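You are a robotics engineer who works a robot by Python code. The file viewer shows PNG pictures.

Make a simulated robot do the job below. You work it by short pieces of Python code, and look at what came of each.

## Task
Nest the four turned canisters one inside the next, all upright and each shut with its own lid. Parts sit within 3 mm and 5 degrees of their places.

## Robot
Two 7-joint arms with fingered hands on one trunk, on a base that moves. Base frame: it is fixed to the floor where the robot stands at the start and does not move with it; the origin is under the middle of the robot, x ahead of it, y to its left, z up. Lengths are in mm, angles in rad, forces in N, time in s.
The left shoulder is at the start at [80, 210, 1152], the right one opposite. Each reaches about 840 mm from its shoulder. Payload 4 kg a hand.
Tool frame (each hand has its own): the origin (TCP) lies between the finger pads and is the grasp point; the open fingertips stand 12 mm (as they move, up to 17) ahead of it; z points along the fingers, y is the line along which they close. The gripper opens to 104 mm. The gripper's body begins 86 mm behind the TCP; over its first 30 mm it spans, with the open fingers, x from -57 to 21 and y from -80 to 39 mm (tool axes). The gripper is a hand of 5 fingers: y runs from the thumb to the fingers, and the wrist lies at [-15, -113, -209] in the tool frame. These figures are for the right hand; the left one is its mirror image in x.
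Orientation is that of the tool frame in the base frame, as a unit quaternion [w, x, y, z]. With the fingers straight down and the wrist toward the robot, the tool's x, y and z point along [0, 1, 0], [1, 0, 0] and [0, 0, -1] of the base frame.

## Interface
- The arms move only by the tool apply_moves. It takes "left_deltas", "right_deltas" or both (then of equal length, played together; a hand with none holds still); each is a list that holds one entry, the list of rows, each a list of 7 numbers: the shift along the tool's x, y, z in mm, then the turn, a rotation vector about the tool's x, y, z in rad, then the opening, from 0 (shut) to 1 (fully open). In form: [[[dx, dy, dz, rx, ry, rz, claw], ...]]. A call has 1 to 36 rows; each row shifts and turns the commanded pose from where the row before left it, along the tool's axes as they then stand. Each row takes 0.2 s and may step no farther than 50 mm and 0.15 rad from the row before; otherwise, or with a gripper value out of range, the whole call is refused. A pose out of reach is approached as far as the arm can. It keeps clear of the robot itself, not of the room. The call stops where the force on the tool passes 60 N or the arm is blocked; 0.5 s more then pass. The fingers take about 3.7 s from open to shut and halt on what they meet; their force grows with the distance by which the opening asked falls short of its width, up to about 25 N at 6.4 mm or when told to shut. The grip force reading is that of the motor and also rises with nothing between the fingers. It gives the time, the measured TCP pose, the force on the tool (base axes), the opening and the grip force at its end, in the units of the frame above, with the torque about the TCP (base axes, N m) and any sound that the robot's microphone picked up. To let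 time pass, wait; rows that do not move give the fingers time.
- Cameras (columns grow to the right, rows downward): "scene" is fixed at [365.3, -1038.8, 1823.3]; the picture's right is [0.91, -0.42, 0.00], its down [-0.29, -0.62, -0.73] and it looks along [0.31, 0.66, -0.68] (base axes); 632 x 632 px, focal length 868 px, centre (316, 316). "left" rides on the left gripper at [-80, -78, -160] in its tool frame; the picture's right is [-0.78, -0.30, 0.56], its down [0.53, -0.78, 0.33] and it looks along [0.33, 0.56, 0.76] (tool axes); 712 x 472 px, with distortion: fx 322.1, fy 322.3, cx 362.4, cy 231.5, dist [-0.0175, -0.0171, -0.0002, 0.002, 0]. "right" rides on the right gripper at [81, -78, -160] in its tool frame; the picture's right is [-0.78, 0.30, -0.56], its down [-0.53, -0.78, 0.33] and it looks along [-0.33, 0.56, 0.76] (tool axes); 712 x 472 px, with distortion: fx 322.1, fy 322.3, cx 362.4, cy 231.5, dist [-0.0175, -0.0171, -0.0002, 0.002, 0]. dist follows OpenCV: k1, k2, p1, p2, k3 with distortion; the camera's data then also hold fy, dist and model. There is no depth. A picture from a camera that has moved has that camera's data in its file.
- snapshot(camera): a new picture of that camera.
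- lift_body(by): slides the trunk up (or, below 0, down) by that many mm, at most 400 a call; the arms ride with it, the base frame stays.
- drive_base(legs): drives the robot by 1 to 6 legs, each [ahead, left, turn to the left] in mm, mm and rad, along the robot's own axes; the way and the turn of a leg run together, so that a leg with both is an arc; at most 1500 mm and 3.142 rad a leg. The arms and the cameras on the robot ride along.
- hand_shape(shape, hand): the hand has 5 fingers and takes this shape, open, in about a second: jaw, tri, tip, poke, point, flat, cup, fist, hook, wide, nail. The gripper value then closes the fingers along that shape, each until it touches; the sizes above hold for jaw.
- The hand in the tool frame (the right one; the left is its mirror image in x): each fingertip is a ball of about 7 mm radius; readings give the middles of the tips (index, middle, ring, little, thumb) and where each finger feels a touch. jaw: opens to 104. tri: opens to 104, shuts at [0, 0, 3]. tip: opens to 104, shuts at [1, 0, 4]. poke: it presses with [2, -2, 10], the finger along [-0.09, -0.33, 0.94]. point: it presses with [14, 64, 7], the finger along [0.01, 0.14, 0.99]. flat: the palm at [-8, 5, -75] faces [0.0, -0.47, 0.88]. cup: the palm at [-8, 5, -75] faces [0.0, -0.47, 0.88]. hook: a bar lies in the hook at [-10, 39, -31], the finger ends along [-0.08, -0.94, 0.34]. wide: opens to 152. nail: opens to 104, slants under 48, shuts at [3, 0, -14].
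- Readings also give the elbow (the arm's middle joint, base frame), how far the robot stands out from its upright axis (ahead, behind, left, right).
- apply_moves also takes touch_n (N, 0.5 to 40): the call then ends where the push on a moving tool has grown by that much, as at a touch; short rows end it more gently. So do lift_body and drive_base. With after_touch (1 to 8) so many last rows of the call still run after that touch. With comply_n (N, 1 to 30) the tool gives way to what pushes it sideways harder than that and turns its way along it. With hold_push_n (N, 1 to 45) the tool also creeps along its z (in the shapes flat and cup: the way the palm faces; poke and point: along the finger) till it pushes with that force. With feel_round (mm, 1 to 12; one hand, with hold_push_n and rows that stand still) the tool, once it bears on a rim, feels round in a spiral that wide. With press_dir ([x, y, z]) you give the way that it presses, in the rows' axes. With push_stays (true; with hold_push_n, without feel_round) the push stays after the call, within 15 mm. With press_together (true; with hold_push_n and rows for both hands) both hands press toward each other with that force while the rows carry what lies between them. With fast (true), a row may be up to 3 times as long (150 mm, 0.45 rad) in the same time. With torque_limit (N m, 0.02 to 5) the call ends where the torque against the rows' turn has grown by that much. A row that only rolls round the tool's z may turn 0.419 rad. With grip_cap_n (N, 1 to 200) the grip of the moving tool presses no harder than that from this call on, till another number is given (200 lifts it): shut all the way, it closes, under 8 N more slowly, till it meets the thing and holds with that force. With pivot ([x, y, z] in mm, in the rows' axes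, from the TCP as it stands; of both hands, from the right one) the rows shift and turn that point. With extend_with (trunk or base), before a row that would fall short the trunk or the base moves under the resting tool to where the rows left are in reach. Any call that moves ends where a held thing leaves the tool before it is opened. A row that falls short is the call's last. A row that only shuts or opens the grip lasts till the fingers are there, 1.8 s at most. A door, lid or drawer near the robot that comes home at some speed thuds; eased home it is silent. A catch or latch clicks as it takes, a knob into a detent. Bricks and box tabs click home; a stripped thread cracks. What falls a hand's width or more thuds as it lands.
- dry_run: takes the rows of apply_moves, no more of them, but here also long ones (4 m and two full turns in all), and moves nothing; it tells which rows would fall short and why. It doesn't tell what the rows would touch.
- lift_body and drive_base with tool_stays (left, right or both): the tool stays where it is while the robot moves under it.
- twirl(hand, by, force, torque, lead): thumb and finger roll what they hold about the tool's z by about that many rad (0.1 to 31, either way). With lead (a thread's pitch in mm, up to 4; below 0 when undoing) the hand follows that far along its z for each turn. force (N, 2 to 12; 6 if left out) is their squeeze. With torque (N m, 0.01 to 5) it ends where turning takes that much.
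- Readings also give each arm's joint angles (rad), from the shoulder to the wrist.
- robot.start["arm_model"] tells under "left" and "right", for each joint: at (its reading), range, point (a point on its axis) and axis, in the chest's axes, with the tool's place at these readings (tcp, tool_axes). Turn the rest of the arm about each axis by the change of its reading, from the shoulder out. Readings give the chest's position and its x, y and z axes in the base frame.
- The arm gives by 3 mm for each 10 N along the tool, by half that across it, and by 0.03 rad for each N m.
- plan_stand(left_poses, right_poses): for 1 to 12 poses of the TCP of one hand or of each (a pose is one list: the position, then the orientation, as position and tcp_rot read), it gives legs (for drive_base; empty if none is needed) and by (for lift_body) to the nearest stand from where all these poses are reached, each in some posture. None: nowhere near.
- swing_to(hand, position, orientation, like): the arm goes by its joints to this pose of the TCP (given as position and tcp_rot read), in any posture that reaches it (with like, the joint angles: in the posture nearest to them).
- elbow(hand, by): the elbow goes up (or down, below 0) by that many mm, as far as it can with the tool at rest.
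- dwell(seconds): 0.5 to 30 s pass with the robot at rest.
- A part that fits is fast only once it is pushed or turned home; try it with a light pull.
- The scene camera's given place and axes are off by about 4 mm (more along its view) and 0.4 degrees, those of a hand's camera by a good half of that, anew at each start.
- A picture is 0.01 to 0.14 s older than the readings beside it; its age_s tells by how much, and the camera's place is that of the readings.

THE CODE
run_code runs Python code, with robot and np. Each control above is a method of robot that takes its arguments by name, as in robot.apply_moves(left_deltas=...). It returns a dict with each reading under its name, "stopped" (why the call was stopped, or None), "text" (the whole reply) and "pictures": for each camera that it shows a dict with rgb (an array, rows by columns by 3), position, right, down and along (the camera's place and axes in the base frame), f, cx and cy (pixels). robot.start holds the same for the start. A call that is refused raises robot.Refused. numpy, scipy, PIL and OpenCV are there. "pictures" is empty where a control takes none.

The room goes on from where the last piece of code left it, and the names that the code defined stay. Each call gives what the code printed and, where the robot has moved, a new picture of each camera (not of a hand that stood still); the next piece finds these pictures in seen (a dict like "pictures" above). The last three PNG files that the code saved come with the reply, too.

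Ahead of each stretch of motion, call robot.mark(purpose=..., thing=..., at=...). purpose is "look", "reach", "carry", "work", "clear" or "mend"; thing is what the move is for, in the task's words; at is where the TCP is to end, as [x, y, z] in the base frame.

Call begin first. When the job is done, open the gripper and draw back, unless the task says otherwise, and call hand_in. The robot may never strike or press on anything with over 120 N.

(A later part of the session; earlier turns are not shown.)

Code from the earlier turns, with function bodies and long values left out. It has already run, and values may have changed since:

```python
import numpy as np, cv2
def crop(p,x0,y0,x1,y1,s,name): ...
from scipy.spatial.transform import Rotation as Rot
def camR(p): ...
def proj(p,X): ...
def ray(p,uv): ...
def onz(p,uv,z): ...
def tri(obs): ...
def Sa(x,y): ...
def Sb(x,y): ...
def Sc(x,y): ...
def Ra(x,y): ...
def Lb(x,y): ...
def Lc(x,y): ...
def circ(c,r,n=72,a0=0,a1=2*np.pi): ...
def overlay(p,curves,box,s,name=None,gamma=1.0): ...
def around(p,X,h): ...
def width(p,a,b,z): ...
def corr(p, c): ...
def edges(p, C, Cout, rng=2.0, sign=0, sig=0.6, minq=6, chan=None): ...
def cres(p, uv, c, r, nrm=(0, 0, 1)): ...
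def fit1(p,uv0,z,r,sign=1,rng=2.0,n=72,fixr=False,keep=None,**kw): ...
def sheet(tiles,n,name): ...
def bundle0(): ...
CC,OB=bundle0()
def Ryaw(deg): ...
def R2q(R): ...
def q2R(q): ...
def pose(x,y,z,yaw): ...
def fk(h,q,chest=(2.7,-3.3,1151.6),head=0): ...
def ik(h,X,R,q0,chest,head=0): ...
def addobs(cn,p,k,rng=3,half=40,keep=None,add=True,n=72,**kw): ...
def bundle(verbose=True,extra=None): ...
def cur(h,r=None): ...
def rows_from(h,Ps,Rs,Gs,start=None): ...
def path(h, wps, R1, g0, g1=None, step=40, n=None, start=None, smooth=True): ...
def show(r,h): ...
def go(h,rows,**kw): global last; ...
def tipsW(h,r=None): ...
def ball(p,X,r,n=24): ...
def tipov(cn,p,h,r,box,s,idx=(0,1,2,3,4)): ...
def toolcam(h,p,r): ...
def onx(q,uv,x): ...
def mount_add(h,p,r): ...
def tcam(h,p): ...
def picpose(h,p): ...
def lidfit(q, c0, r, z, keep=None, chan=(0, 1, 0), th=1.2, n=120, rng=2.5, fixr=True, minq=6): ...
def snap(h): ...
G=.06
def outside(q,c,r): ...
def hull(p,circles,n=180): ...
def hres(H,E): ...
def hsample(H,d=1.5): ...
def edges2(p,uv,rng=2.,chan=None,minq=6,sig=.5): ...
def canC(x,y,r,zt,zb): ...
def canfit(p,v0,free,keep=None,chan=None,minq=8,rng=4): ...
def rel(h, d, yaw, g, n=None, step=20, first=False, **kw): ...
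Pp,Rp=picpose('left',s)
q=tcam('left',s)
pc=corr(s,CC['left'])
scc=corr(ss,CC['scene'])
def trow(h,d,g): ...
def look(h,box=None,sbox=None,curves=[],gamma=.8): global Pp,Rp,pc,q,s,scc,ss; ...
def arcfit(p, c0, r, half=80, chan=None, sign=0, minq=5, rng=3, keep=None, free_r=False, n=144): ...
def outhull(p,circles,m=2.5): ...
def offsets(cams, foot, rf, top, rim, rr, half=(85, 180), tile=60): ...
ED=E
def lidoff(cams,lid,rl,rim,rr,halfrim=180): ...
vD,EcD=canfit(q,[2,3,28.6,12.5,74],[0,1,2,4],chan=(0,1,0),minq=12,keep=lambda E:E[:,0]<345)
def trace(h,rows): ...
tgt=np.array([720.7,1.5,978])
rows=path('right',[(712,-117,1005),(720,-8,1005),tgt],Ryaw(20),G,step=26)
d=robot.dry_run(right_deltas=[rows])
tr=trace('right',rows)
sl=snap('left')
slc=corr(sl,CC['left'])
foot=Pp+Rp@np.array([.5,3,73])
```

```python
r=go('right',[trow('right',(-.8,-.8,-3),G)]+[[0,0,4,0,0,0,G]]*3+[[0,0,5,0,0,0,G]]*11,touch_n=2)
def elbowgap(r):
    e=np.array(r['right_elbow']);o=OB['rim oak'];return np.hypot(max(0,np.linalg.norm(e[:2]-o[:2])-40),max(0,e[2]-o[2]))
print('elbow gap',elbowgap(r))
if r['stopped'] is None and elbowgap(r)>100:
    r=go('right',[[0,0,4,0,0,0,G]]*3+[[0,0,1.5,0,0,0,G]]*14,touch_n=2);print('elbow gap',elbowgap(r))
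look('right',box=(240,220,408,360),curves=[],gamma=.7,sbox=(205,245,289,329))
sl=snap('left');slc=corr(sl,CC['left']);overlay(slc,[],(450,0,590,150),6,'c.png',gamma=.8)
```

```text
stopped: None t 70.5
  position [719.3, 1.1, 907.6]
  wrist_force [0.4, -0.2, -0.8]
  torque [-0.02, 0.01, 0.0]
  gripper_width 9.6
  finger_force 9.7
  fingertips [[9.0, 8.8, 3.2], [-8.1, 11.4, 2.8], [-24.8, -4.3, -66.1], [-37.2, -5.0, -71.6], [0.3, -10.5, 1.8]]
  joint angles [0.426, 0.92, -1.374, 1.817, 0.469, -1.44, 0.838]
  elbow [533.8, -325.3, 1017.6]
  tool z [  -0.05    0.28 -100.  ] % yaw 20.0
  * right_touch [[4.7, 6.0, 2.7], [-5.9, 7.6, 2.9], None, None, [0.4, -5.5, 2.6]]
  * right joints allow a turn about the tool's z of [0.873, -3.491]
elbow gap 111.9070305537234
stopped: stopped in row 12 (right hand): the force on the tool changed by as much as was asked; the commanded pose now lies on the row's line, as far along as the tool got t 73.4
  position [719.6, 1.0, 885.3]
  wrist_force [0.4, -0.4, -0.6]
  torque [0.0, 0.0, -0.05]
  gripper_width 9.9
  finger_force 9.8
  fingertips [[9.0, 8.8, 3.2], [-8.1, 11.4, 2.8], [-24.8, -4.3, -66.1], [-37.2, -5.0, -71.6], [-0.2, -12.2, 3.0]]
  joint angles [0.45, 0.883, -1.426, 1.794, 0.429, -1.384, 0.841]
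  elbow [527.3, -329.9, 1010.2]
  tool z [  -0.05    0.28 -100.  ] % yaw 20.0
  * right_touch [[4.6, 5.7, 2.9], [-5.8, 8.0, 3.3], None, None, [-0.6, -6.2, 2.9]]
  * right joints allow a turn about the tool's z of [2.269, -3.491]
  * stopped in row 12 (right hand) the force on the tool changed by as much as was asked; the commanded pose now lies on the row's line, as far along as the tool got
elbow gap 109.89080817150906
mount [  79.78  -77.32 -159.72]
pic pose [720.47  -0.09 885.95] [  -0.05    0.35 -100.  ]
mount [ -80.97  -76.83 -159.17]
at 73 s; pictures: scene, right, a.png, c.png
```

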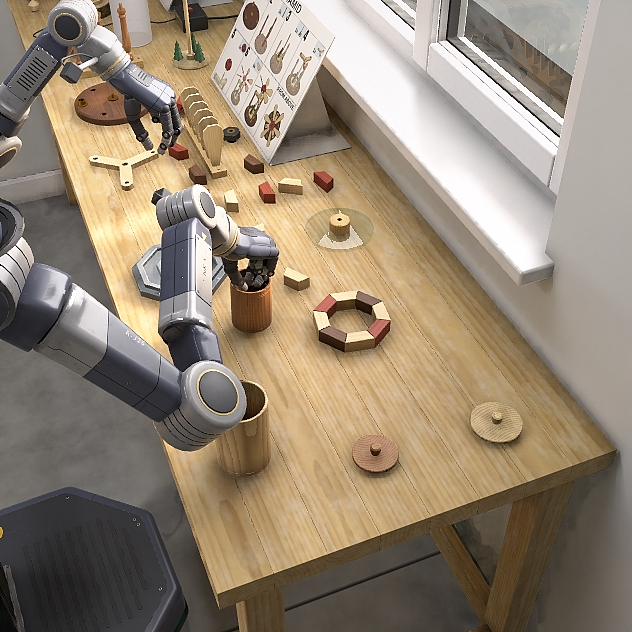

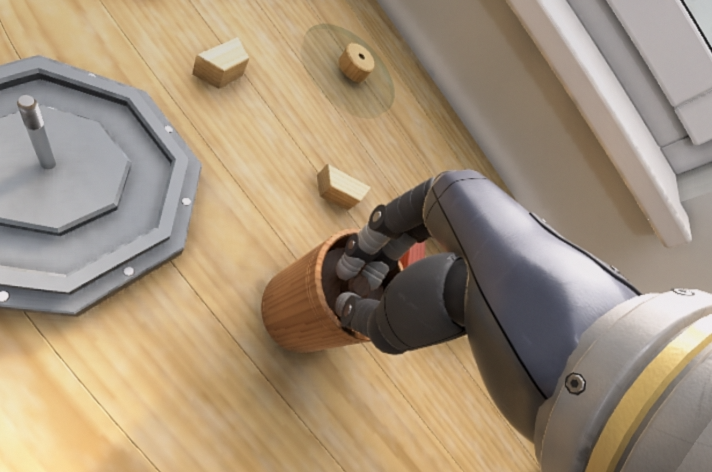

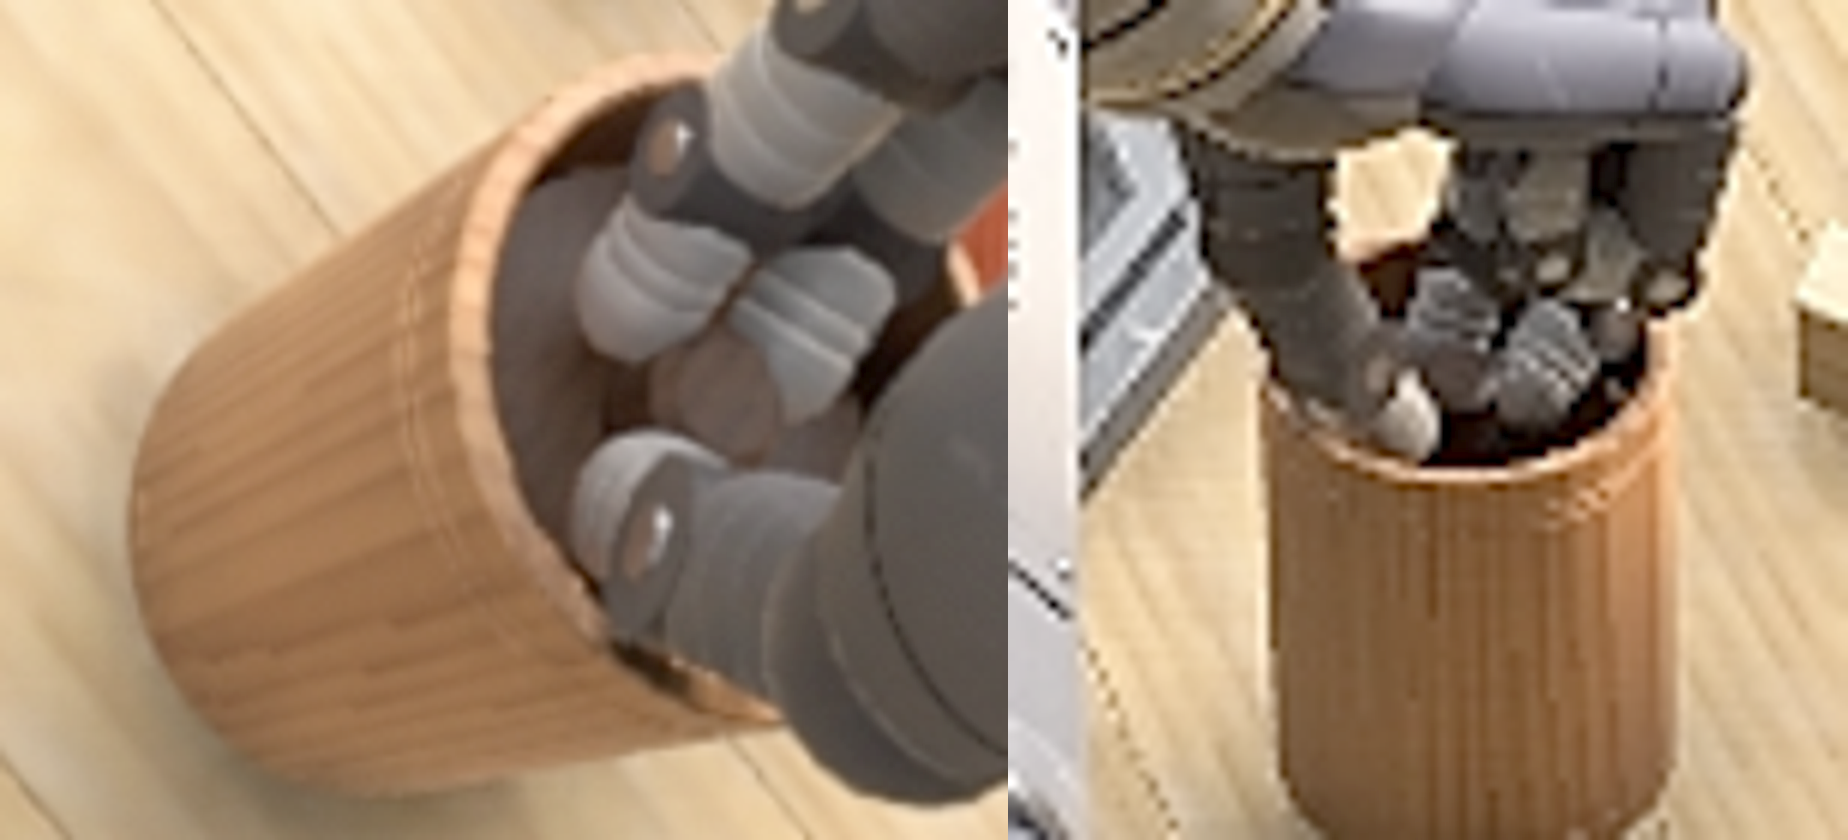

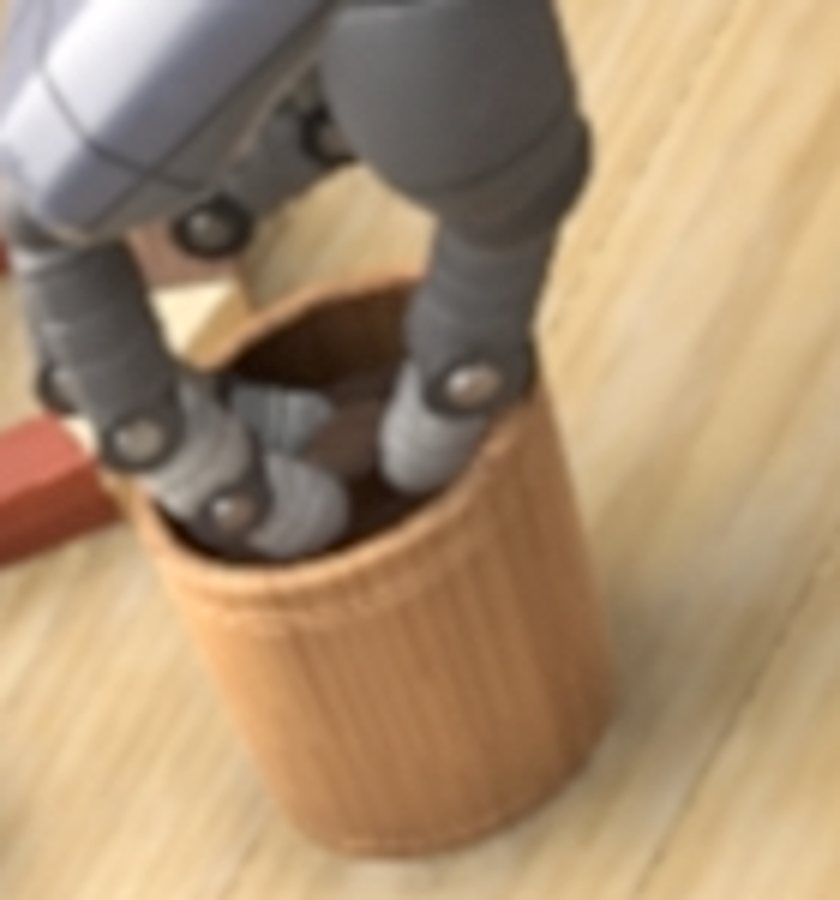

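```python
robot.mark(purpose="clear",thing="shut dark canister",at=[720,1,930])
r=go('right',[[0,.3,-.5,0,0,0,.095],[0,.2,-.5,0,0,0,.095],[0,.2,-1,0,0,0,.14],[0,0,-1.5,0,0,0,.14],[0,0,-1.5,0,0,0,.14],[0,0,-3,0,0,0,.14],[0,0,-4,0,0,0,.17]],grip_cap_n=5)
look('right',box=(240,220,408,360),curves=[],gamma=.6,sbox=(205,245,289,329))
```

```text
stopped: None t 75.5
  position [720.4, 0.4, 897.5]
  wrist_force [1.0, -0.5, 0.5]
  torque [0.0, 0.0, -0.02]
  gripper_width 18.7
  finger_force 0.1
  fingertips [[8.8, 16.0, 3.6], [-8.2, 15.5, 3.8], [-24.1, -6.1, -57.0], [-35.9, -8.2, -63.0], [0.2, -16.1, 2.6]]
  joint angles [0.438, 0.906, -1.396, 1.806, 0.456, -1.415, 0.838]
  elbow [533.2, -324.8, 1010.4]
  tool z [  -0.05    0.28 -100.  ] % yaw 20.0
  * right joints allow a turn about the tool's z of [2.269, -3.491]
mount [  80.33  -77.65 -160.82]
pic pose [720.61  -0.28 899.05] [  -0.17    0.25 -100.  ]
at 75 s; pictures: scene, right, a.png
```

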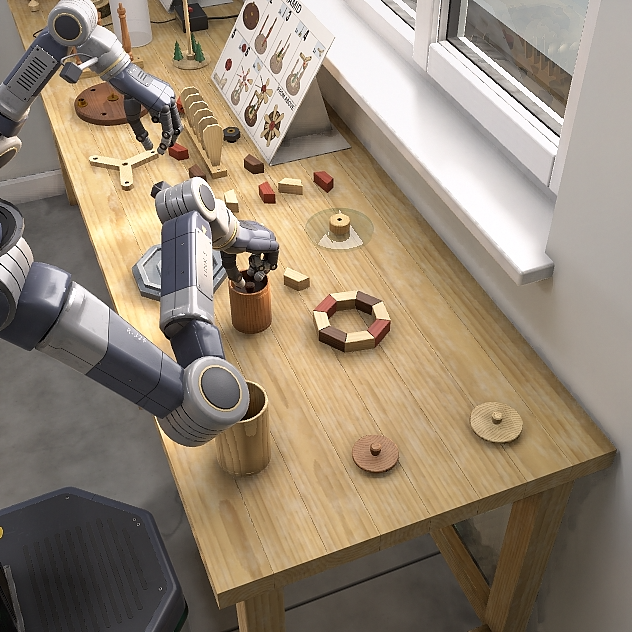

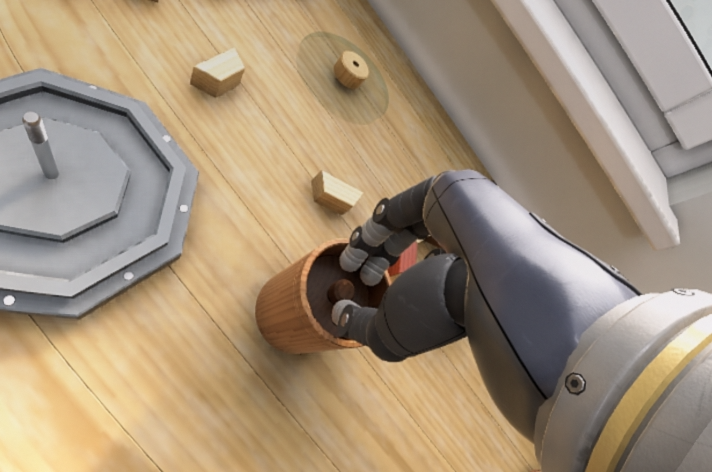

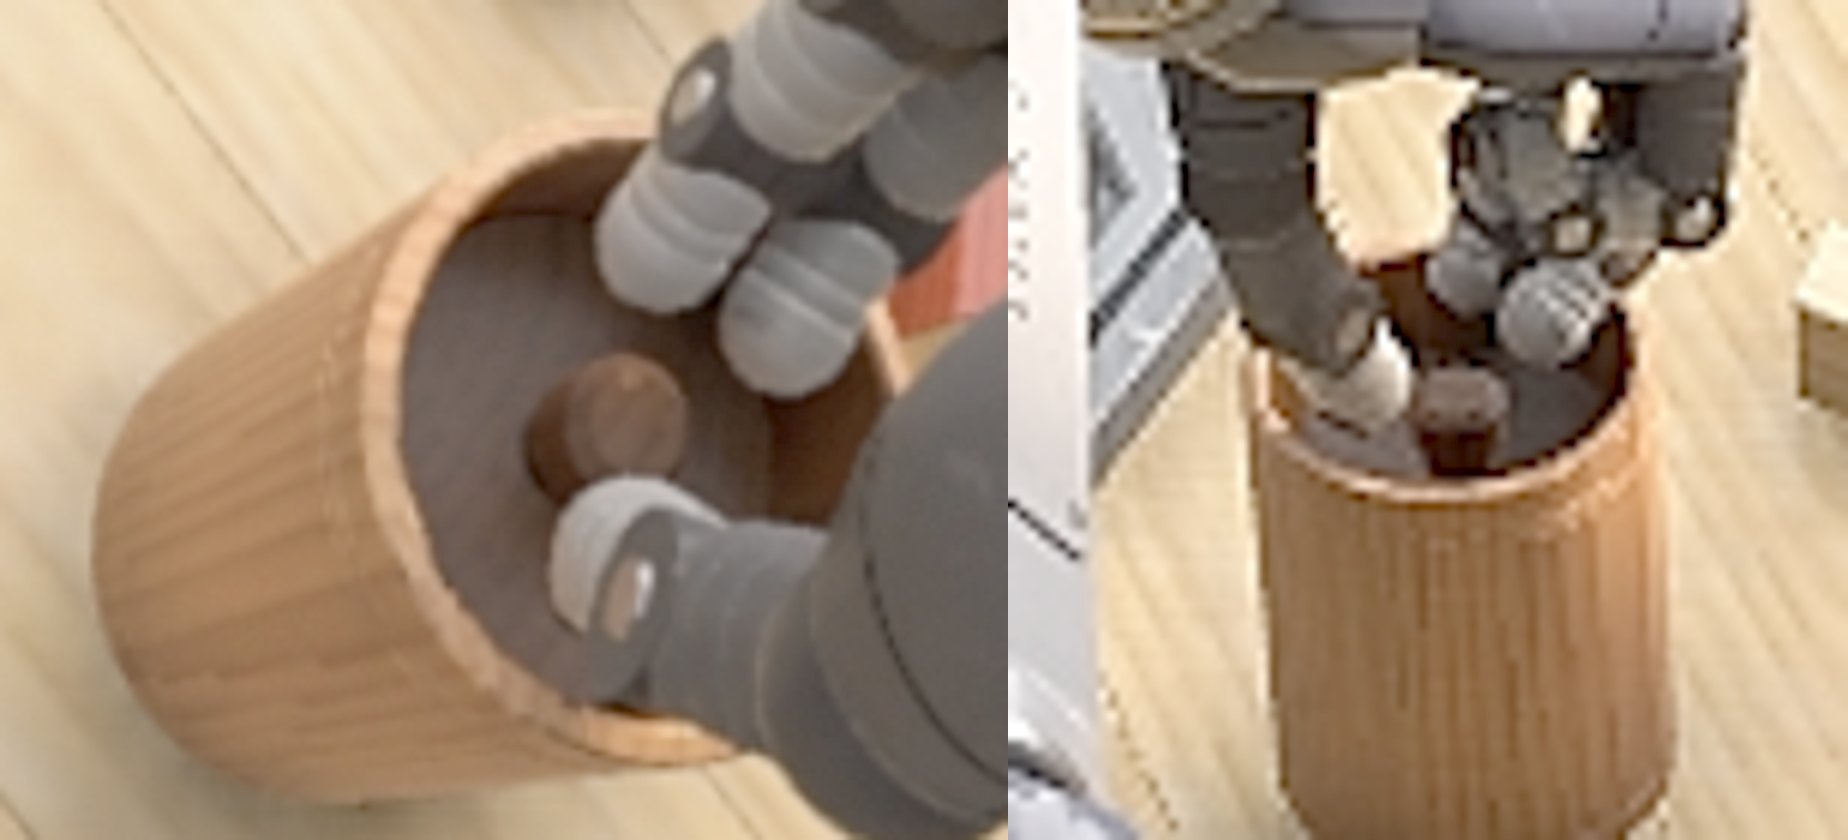

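```python
cC,_=arcfit(pc,OB['rim cherry']-[2,0,0],30.6,110,sign=1);cCs,_=arcfit(scc,OB['rim cherry'],30.6,85,sign=1)
L=OB['lid cherry']
robot.mark(purpose="reach",thing="lid of the cherry canister",at=[777,-349,823])
rows=path('right',[(720,0,965),(775,-180,960),(L[0]-2,L[1]+5,930),(L[0]-3,L[1]-1,862)],Ryaw(0),.22,step=38)
print(trace('right',rows).round()[:5])
d=robot.dry_run(right_deltas=[rows]);print(len(rows),d['text'])
if 'every row is in reach' in d['text']: r=go('right',rows);print(elbowgap(r))
look('right',box=(255,240,395,380))
c,rr,E,sd=lidfit(pc,L[:2],34.1,809.4,fixr=False,minq=4,chan=(-.3,1,0),rng=3.5);print(c,rr,len(E),sd,'in tool',Rp.T@(c-Pp))
overlay(pc,[E,circ(c+[0,0,15.5],5.7,24)],(255,240,395,380),7,'b.png')
```

```text
arc [723.5    0.79 889.6 ] 30.6 59 0.34
  arc [725.43   1.41 889.6 ] 30.6 68 0.15
[[720.   0. 910.]
 [720.   0. 935.]
 [728. -27. 958.]
 [739. -63. 962.]
 [750. -99. 962.]]
14 every row is in reach
right fingertips at the last pose, as now bent (base frame): [[792.0, -339.0, 858.0], [791.0, -356.0, 858.0], [770.0, -373.0, 919.0], [768.0, -384.0, 925.0], [759.0, -348.0, 859.0]]
stopped: None t 78.7
  position [774.9, -348.8, 862.1]
  wrist_force [0.3, 0.6, -0.1]
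  torque [0.0, 0.0, 0.01]
  gripper_width 23.9
  finger_force 0.0
  fingertips [[10.5, 18.8, 4.0], [-8.1, 18.4, 3.8], [-24.9, -7.2, -55.9], [-36.8, -8.2, -62.2], [0.1, -19.9, 3.1]]
  joint angles [1.26, 0.805, -1.283, 1.613, 0.702, -1.171, 0.15]
  elbow [376.9, -417.5, 988.1]
  tool z [  -0.57    0.28 -100.  ] % yaw -0.2
  * right joints allow a turn about the tool's z of [1.571, -2.793]
245.77633910346754
mount [  82.03  -78.73 -159.13]
pic pose [ 774.31 -347.76  862.14] [  -0.45    0.32 -100.  ]
[ 778.03 -347.11  809.4 ] 32.55409540158405 43 0.23123691837052388 in tool [ 0.49  3.95 52.72]
at 79 s; pictures: scene, right, a.png, b.png
```

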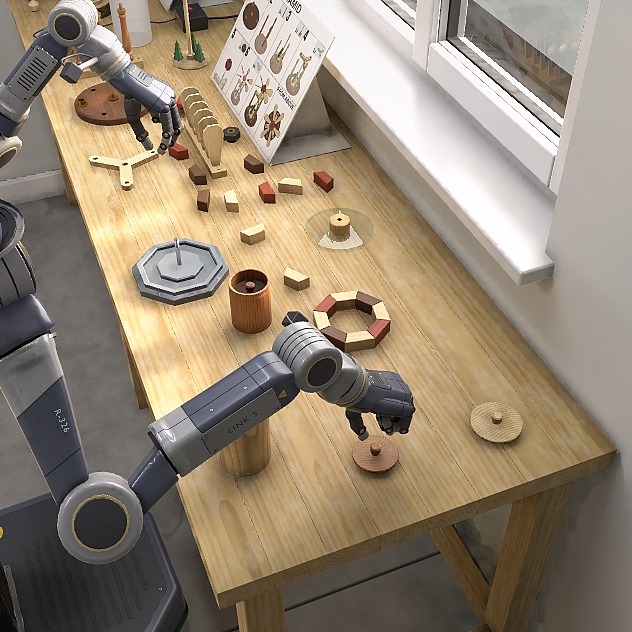

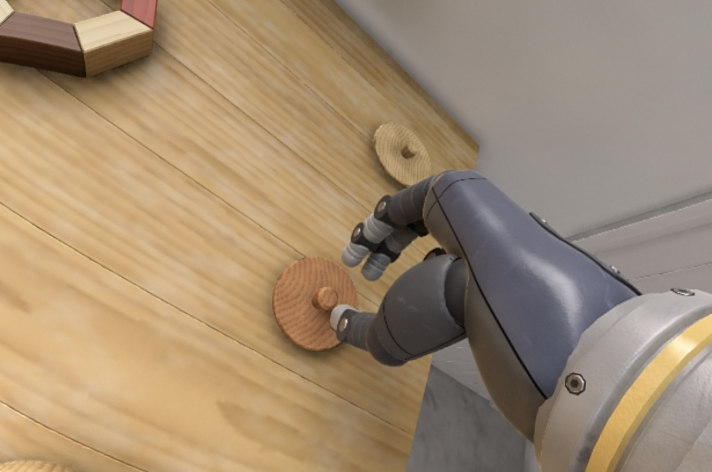

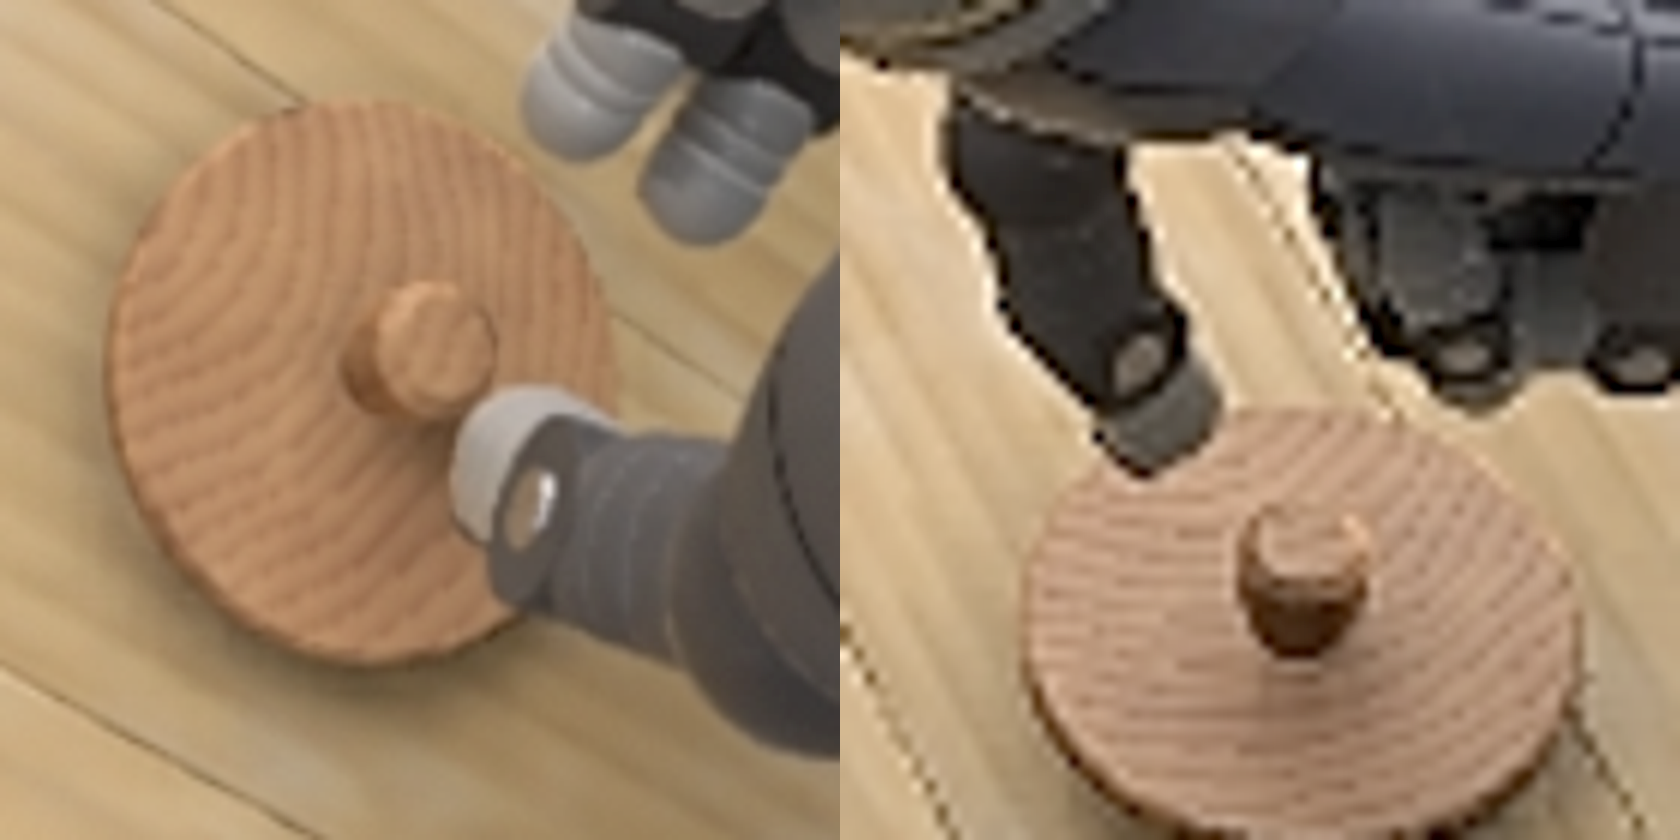

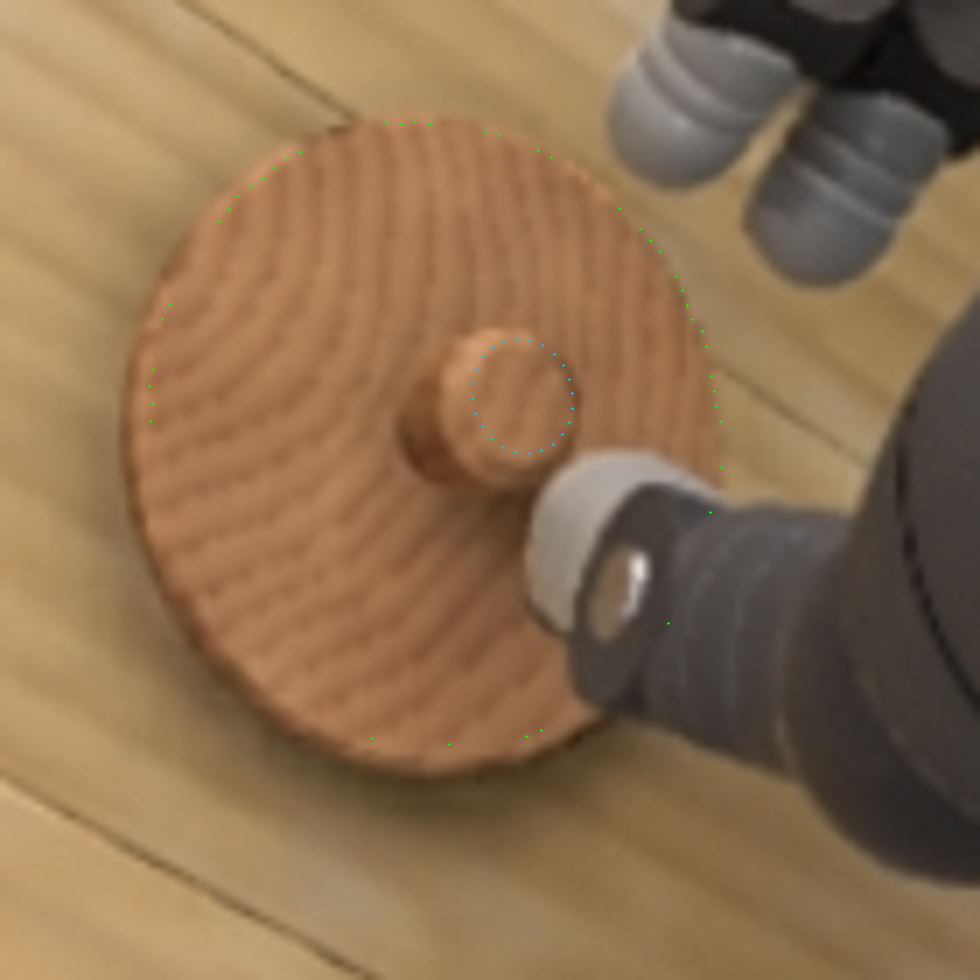

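```python
c,rr,E,sd=lidfit(pc,(776.8,-346.6),33.9,809.4,fixr=False,minq=2.5,chan=(-.8,1,0),rng=2.5);print(c,rr,len(E),sd,'in tool',Rp.T@(c-Pp))
print('knob',onz(pc,(327.1,297.8),809.4+13.5))
overlay(pc,[E,circ(c+[0,0,15.5],5.7,24),circ(c+[0,0,13],7.7,24)],(255,240,395,380),7,'b.png')
cL3=c.copy()
cCs,_=arcfit(scc,OB['rim cherry'],30.5,180,sign=1)
```

```text
[ 776.53 -346.48  809.4 ] 34.148029839416736 87 0.2085438772003507 in tool [ 1.11  2.45 52.73]
knob [[ 776.93 -346.89  822.9 ]]
  arc [725.45   1.21 889.6 ] 30.5 144 0.18
at 79 s; pictures: b.png
```

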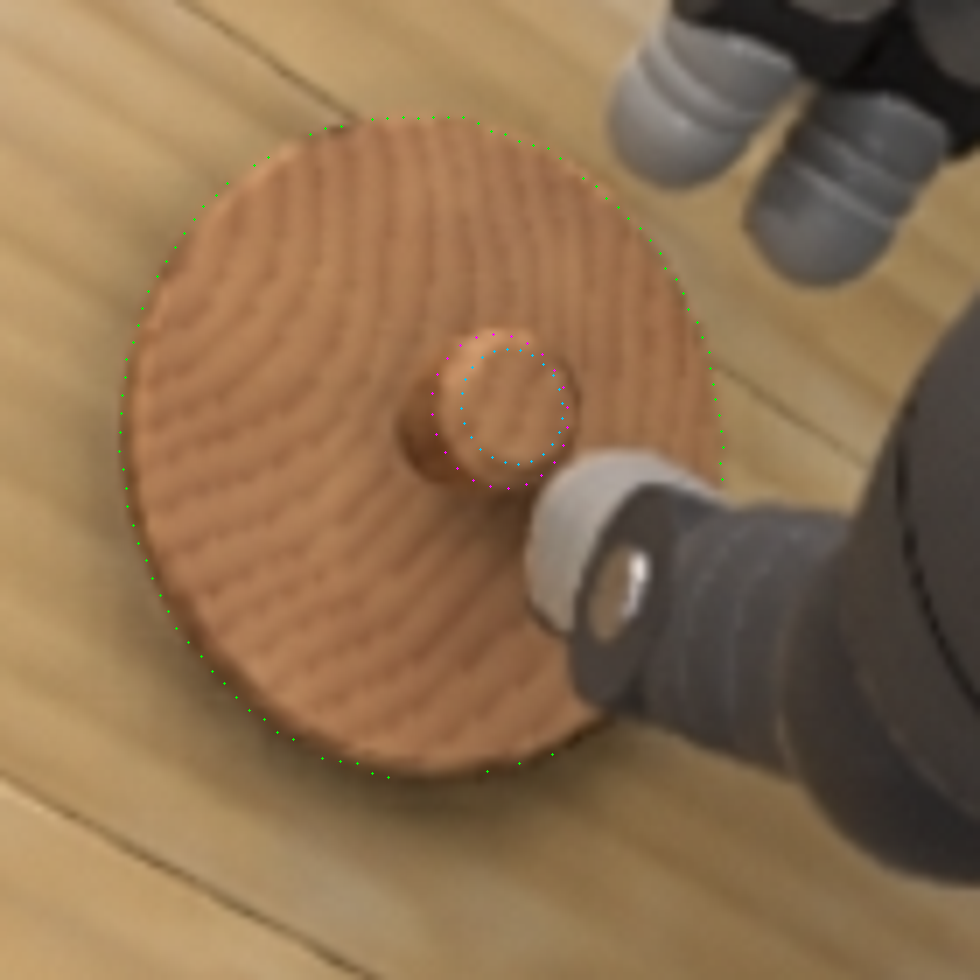

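```python
r=rel('right',(.2,-.8,-38.8),0,.22,n=5,first=True)
look('right',box=(280,220,420,360),gamma=.8)
c,rr,E,sd=lidfit(pc,cL3[:2],33.9,809.4,fixr=False,minq=2.5,chan=(-.8,1,0));ct=Rp.T@(c-Pp);print(c,rr,len(E),sd,'in tool',ct)
overlay(q,[E,circ(ct-[0,0,15.5],5.7,24)],(280,220,420,360),7,'b.png',gamma=.8)
```

```text
stopped: None t 80.2
  position [776.2, -348.3, 824.4]
  wrist_force [0.7, -1.0, -0.1]
  torque [0.03, 0.03, -0.01]
  gripper_width 23.9
  finger_force 0.2
  fingertips [[10.5, 18.8, 4.0], [-8.1, 18.4, 3.8], [-24.9, -7.2, -55.9], [-36.8, -8.2, -62.2], [0.1, -19.9, 3.1]]
  joint angles [1.279, 0.73, -1.321, 1.548, 0.646, -1.072, 0.103]
  elbow [368.7, -402.7, 973.3]
  tool z [   0.     -0.28 -100.  ] % yaw 0.0
  * right joints allow a turn about the tool's z of [1.92, -2.443]
mount [  79.55  -77.9  -158.33]
pic pose [ 776.44 -349.54  823.64] [   0.18   -0.12 -100.  ]
[ 777.32 -346.6   809.4 ] 33.888643525171375 71 0.17028542824278534 in tool [ 2.96  0.85 14.24]
at 80 s; pictures: scene, right, a.png, b.png
```

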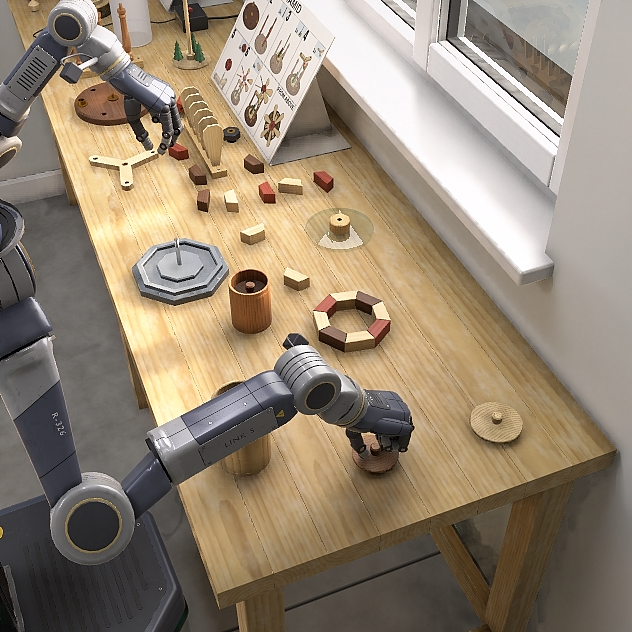

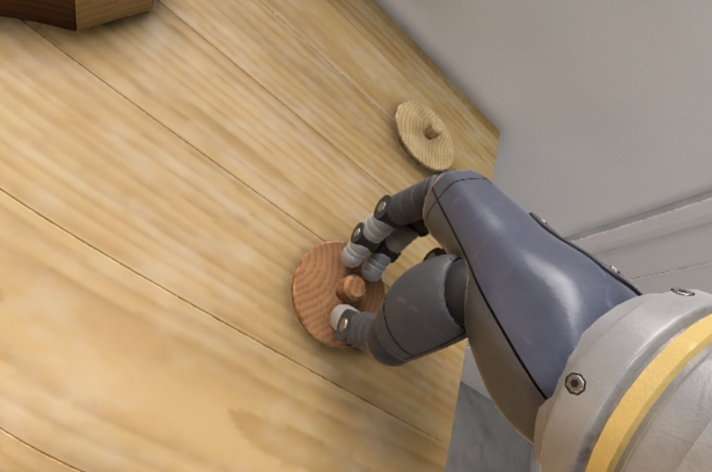

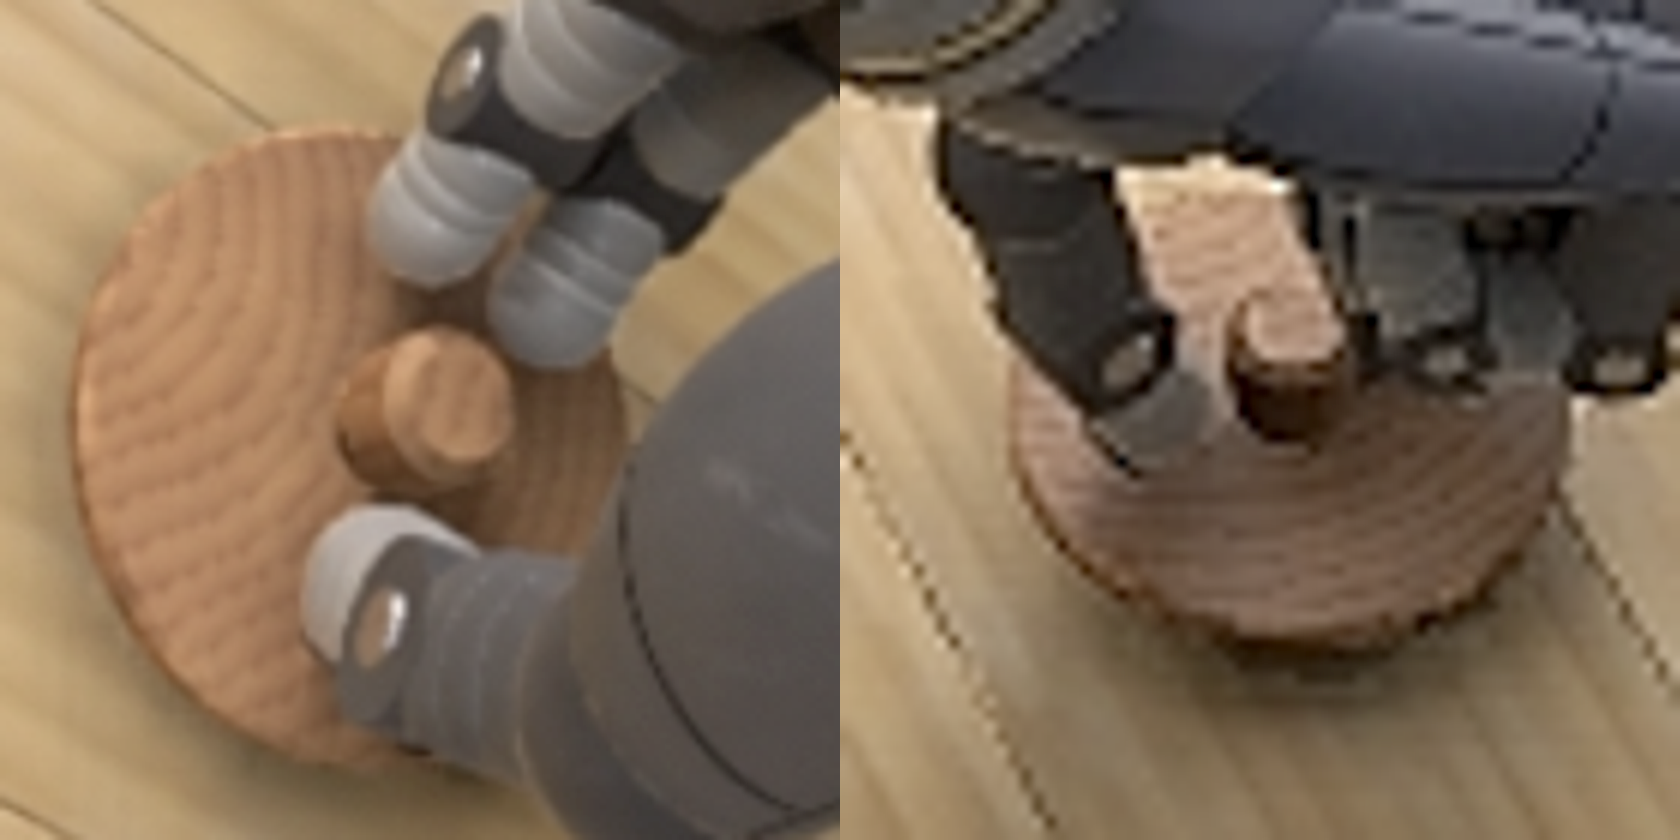

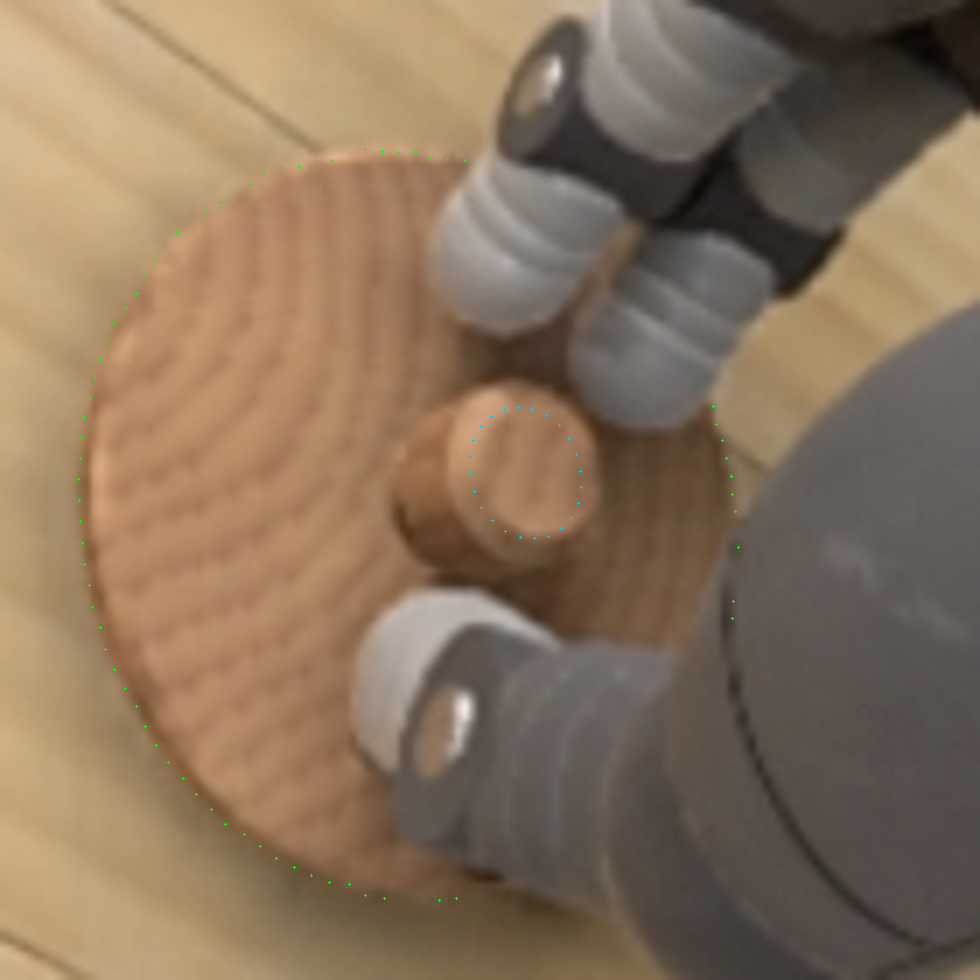

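```python
r=go('right',[[.3,-.9,.3,0,0,0,G]]+[[0,0,0,0,0,0,G]]*4,grip_cap_n=10)
look('right',box=(280,220,420,360),curves=[E],gamma=.8)
ct,rr,E,sd=lidfit(q,(2.5,2),33.8,14.1,fixr=False,minq=2.5,chan=(-.8,1,0));print(ct,rr,len(E),sd)
overlay(q,[E,circ(ct-[0,0,15.5],5.7,24)],(280,220,420,360),7,'b.png',gamma=.8)
```

```text
stopped: None t 82.0
  position [775.0, -349.0, 824.9]
  wrist_force [-0.3, 0.4, 0.5]
  torque [-0.04, 0.01, 0.02]
  gripper_width 11.5
  finger_force 9.8
  fingertips [[9.2, 10.9, 3.3], [-8.3, 10.9, 2.0], [-25.3, -6.5, -63.4], [-35.8, -6.2, -69.1], [0.5, -12.7, 2.1]]
  joint angles [1.285, 0.724, -1.323, 1.553, 0.644, -1.073, 0.103]
  elbow [367.8, -399.1, 973.0]
  tool z [   0.28   -0.28 -100.  ] % yaw 0.0
  * left_mean force [-0.03, 0.02, -0.15]
  * right_mean force [-0.14, -0.2, 0.06]
  * right_touch [[5.3, 8.0, 3.2], [-5.6, 7.0, 2.9], None, None, [-0.7, -6.2, 2.4]]
  * right joints allow a turn about the tool's z of [1.92, -2.443]
mount [  80.15  -78.75 -158.55]
pic pose [ 773.99 -349.88  824.32] [   0.2    -0.28 -100.  ]
[ 2.15  2.23 14.1 ] 33.61177375080337 63 0.21126947549185873
at 82 s; pictures: scene, right, a.png, b.png
```

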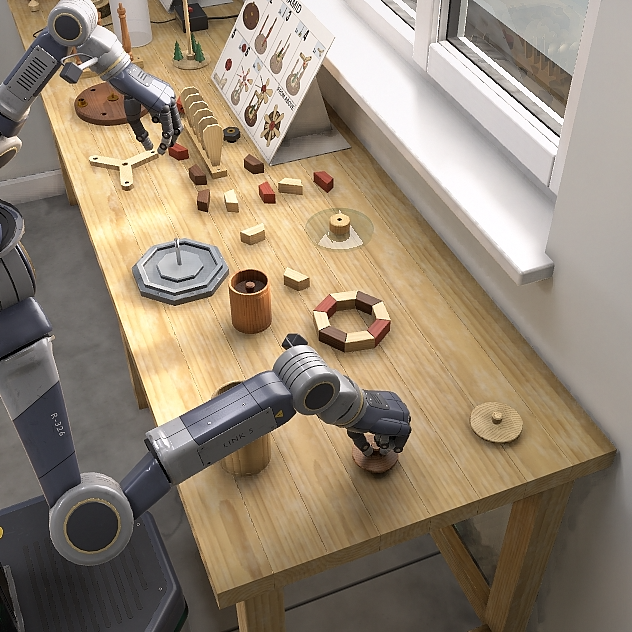

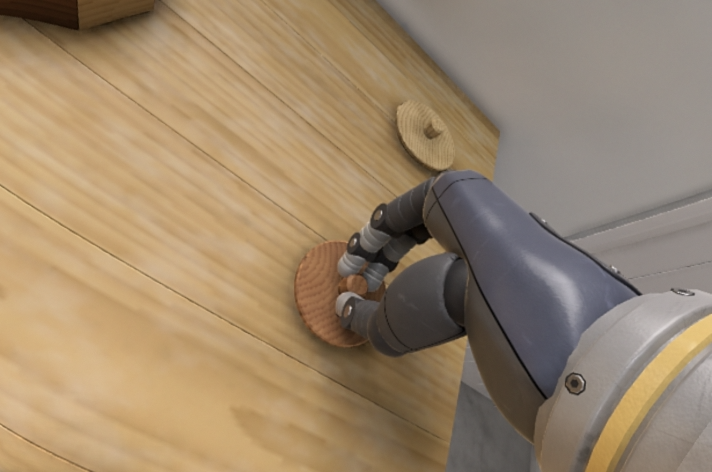

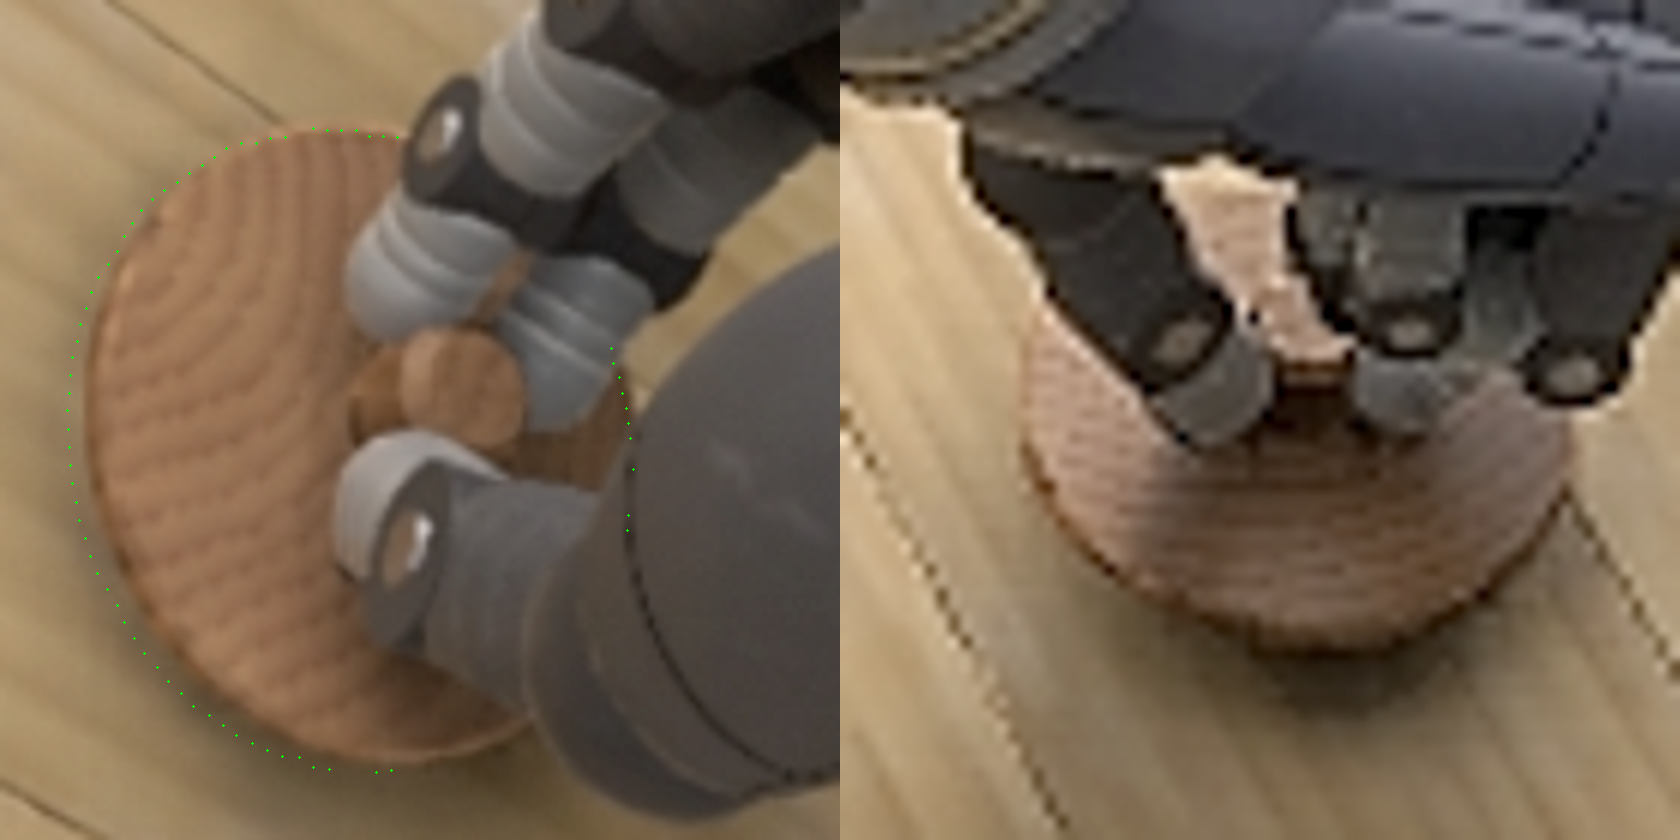

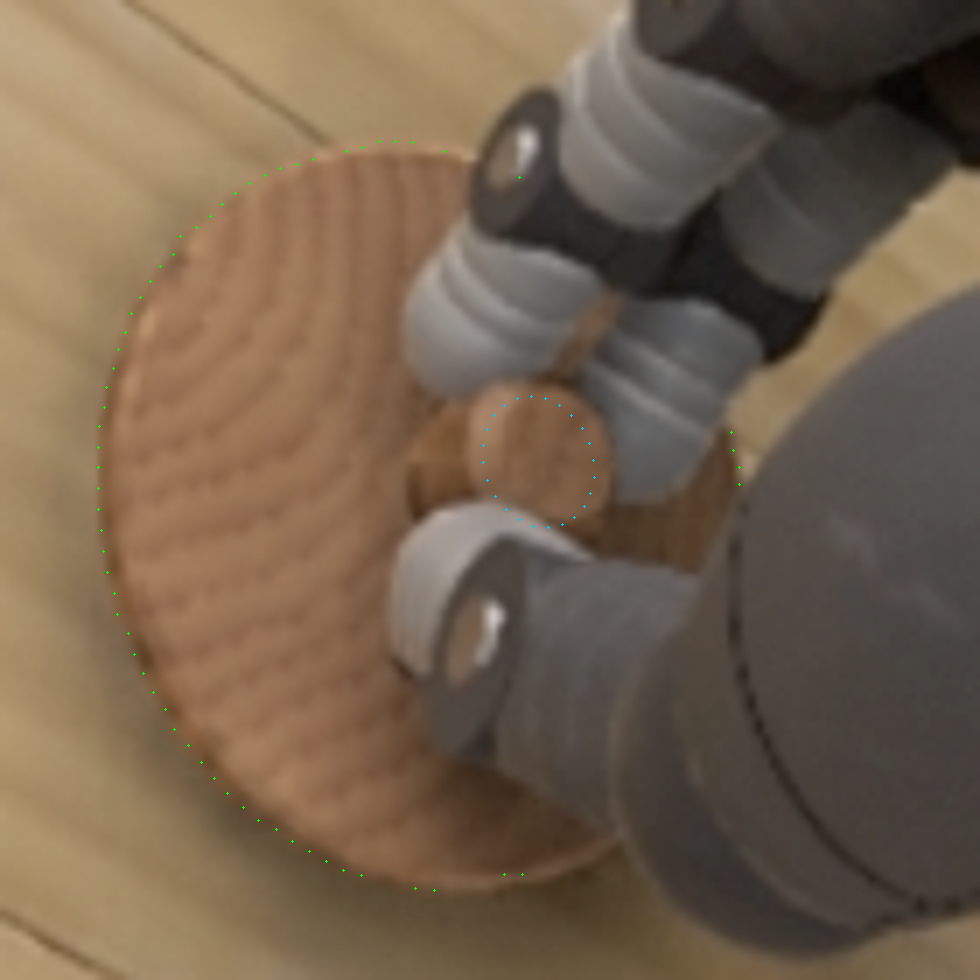

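```python
ctC=ct.copy();EC=E
tgt=np.array([721.3,-1,921])
robot.mark(purpose="carry",thing="lid of the cherry canister",at=[721.3,-1,909])
rows=path('right',[(778,-349,960),(770,-190,965),(722,-6,965),tgt],Ryaw(20),G,step=36)
print(trace('right',rows).round()[-6:])
d=robot.dry_run(right_deltas=[rows]);print(len(rows),d['text'])
if 'every row is in reach' in d['text']: r=go('right',rows);print(elbowgap(r))
look('right',box=(240,220,408,360),curves=[EC],gamma=.8,sbox=(215,245,285,315))
sl=snap('left');slc=corr(sl,CC['left']);overlay(slc,[],(450,10,580,150),7,'c.png',gamma=.9)
```

```text
[[ 749. -111.  965.]
 [ 740.  -77.  965.]
 [ 732.  -43.  962.]
 [ 723.  -11.  953.]
 [ 721.   -2.  933.]
 [ 721.   -1.  921.]]
16 every row is in reach
right fingertips at the last pose, as now bent (base frame): [[729.0, 12.0, 916.0], [735.0, -5.0, 916.0], [724.0, -26.0, 983.0], [727.0, -37.0, 988.0], [710.0, -5.0, 917.0]]
stopped: None t 85.7
  position [720.4, -0.3, 919.7]
  wrist_force [-0.2, -0.9, -1.5]
  torque [0.0, -0.01, 0.01]
  gripper_width 10.1
  finger_force 9.4
  fingertips [[9.3, 10.0, 2.6], [-8.3, 10.9, 2.0], [-25.4, -4.2, -66.4], [-36.6, -5.9, -69.7], [-0.4, -11.9, 2.6]]
  joint angles [0.421, 0.956, -1.36, 1.829, 0.504, -1.464, 0.843]
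  elbow [544.8, -326.2, 1022.9]
  tool z [   0.05   -0.28 -100.  ] % yaw 20.0
  * right_touch [[4.8, 7.1, 3.4], [-6.6, 6.9, 2.9], None, None, [-0.9, -5.8, 3.6]]
  * right joints allow a turn about the tool's z of [0.873, -3.491]
113.21573018246207
mount [  80.43  -77.21 -158.49]
pic pose [721.33  -0.2  919.12] [   0.02   -0.27 -100.  ]
mount [ -80.89  -76.48 -159.45]
at 86 s; pictures: scene, right, a.png, c.png
```

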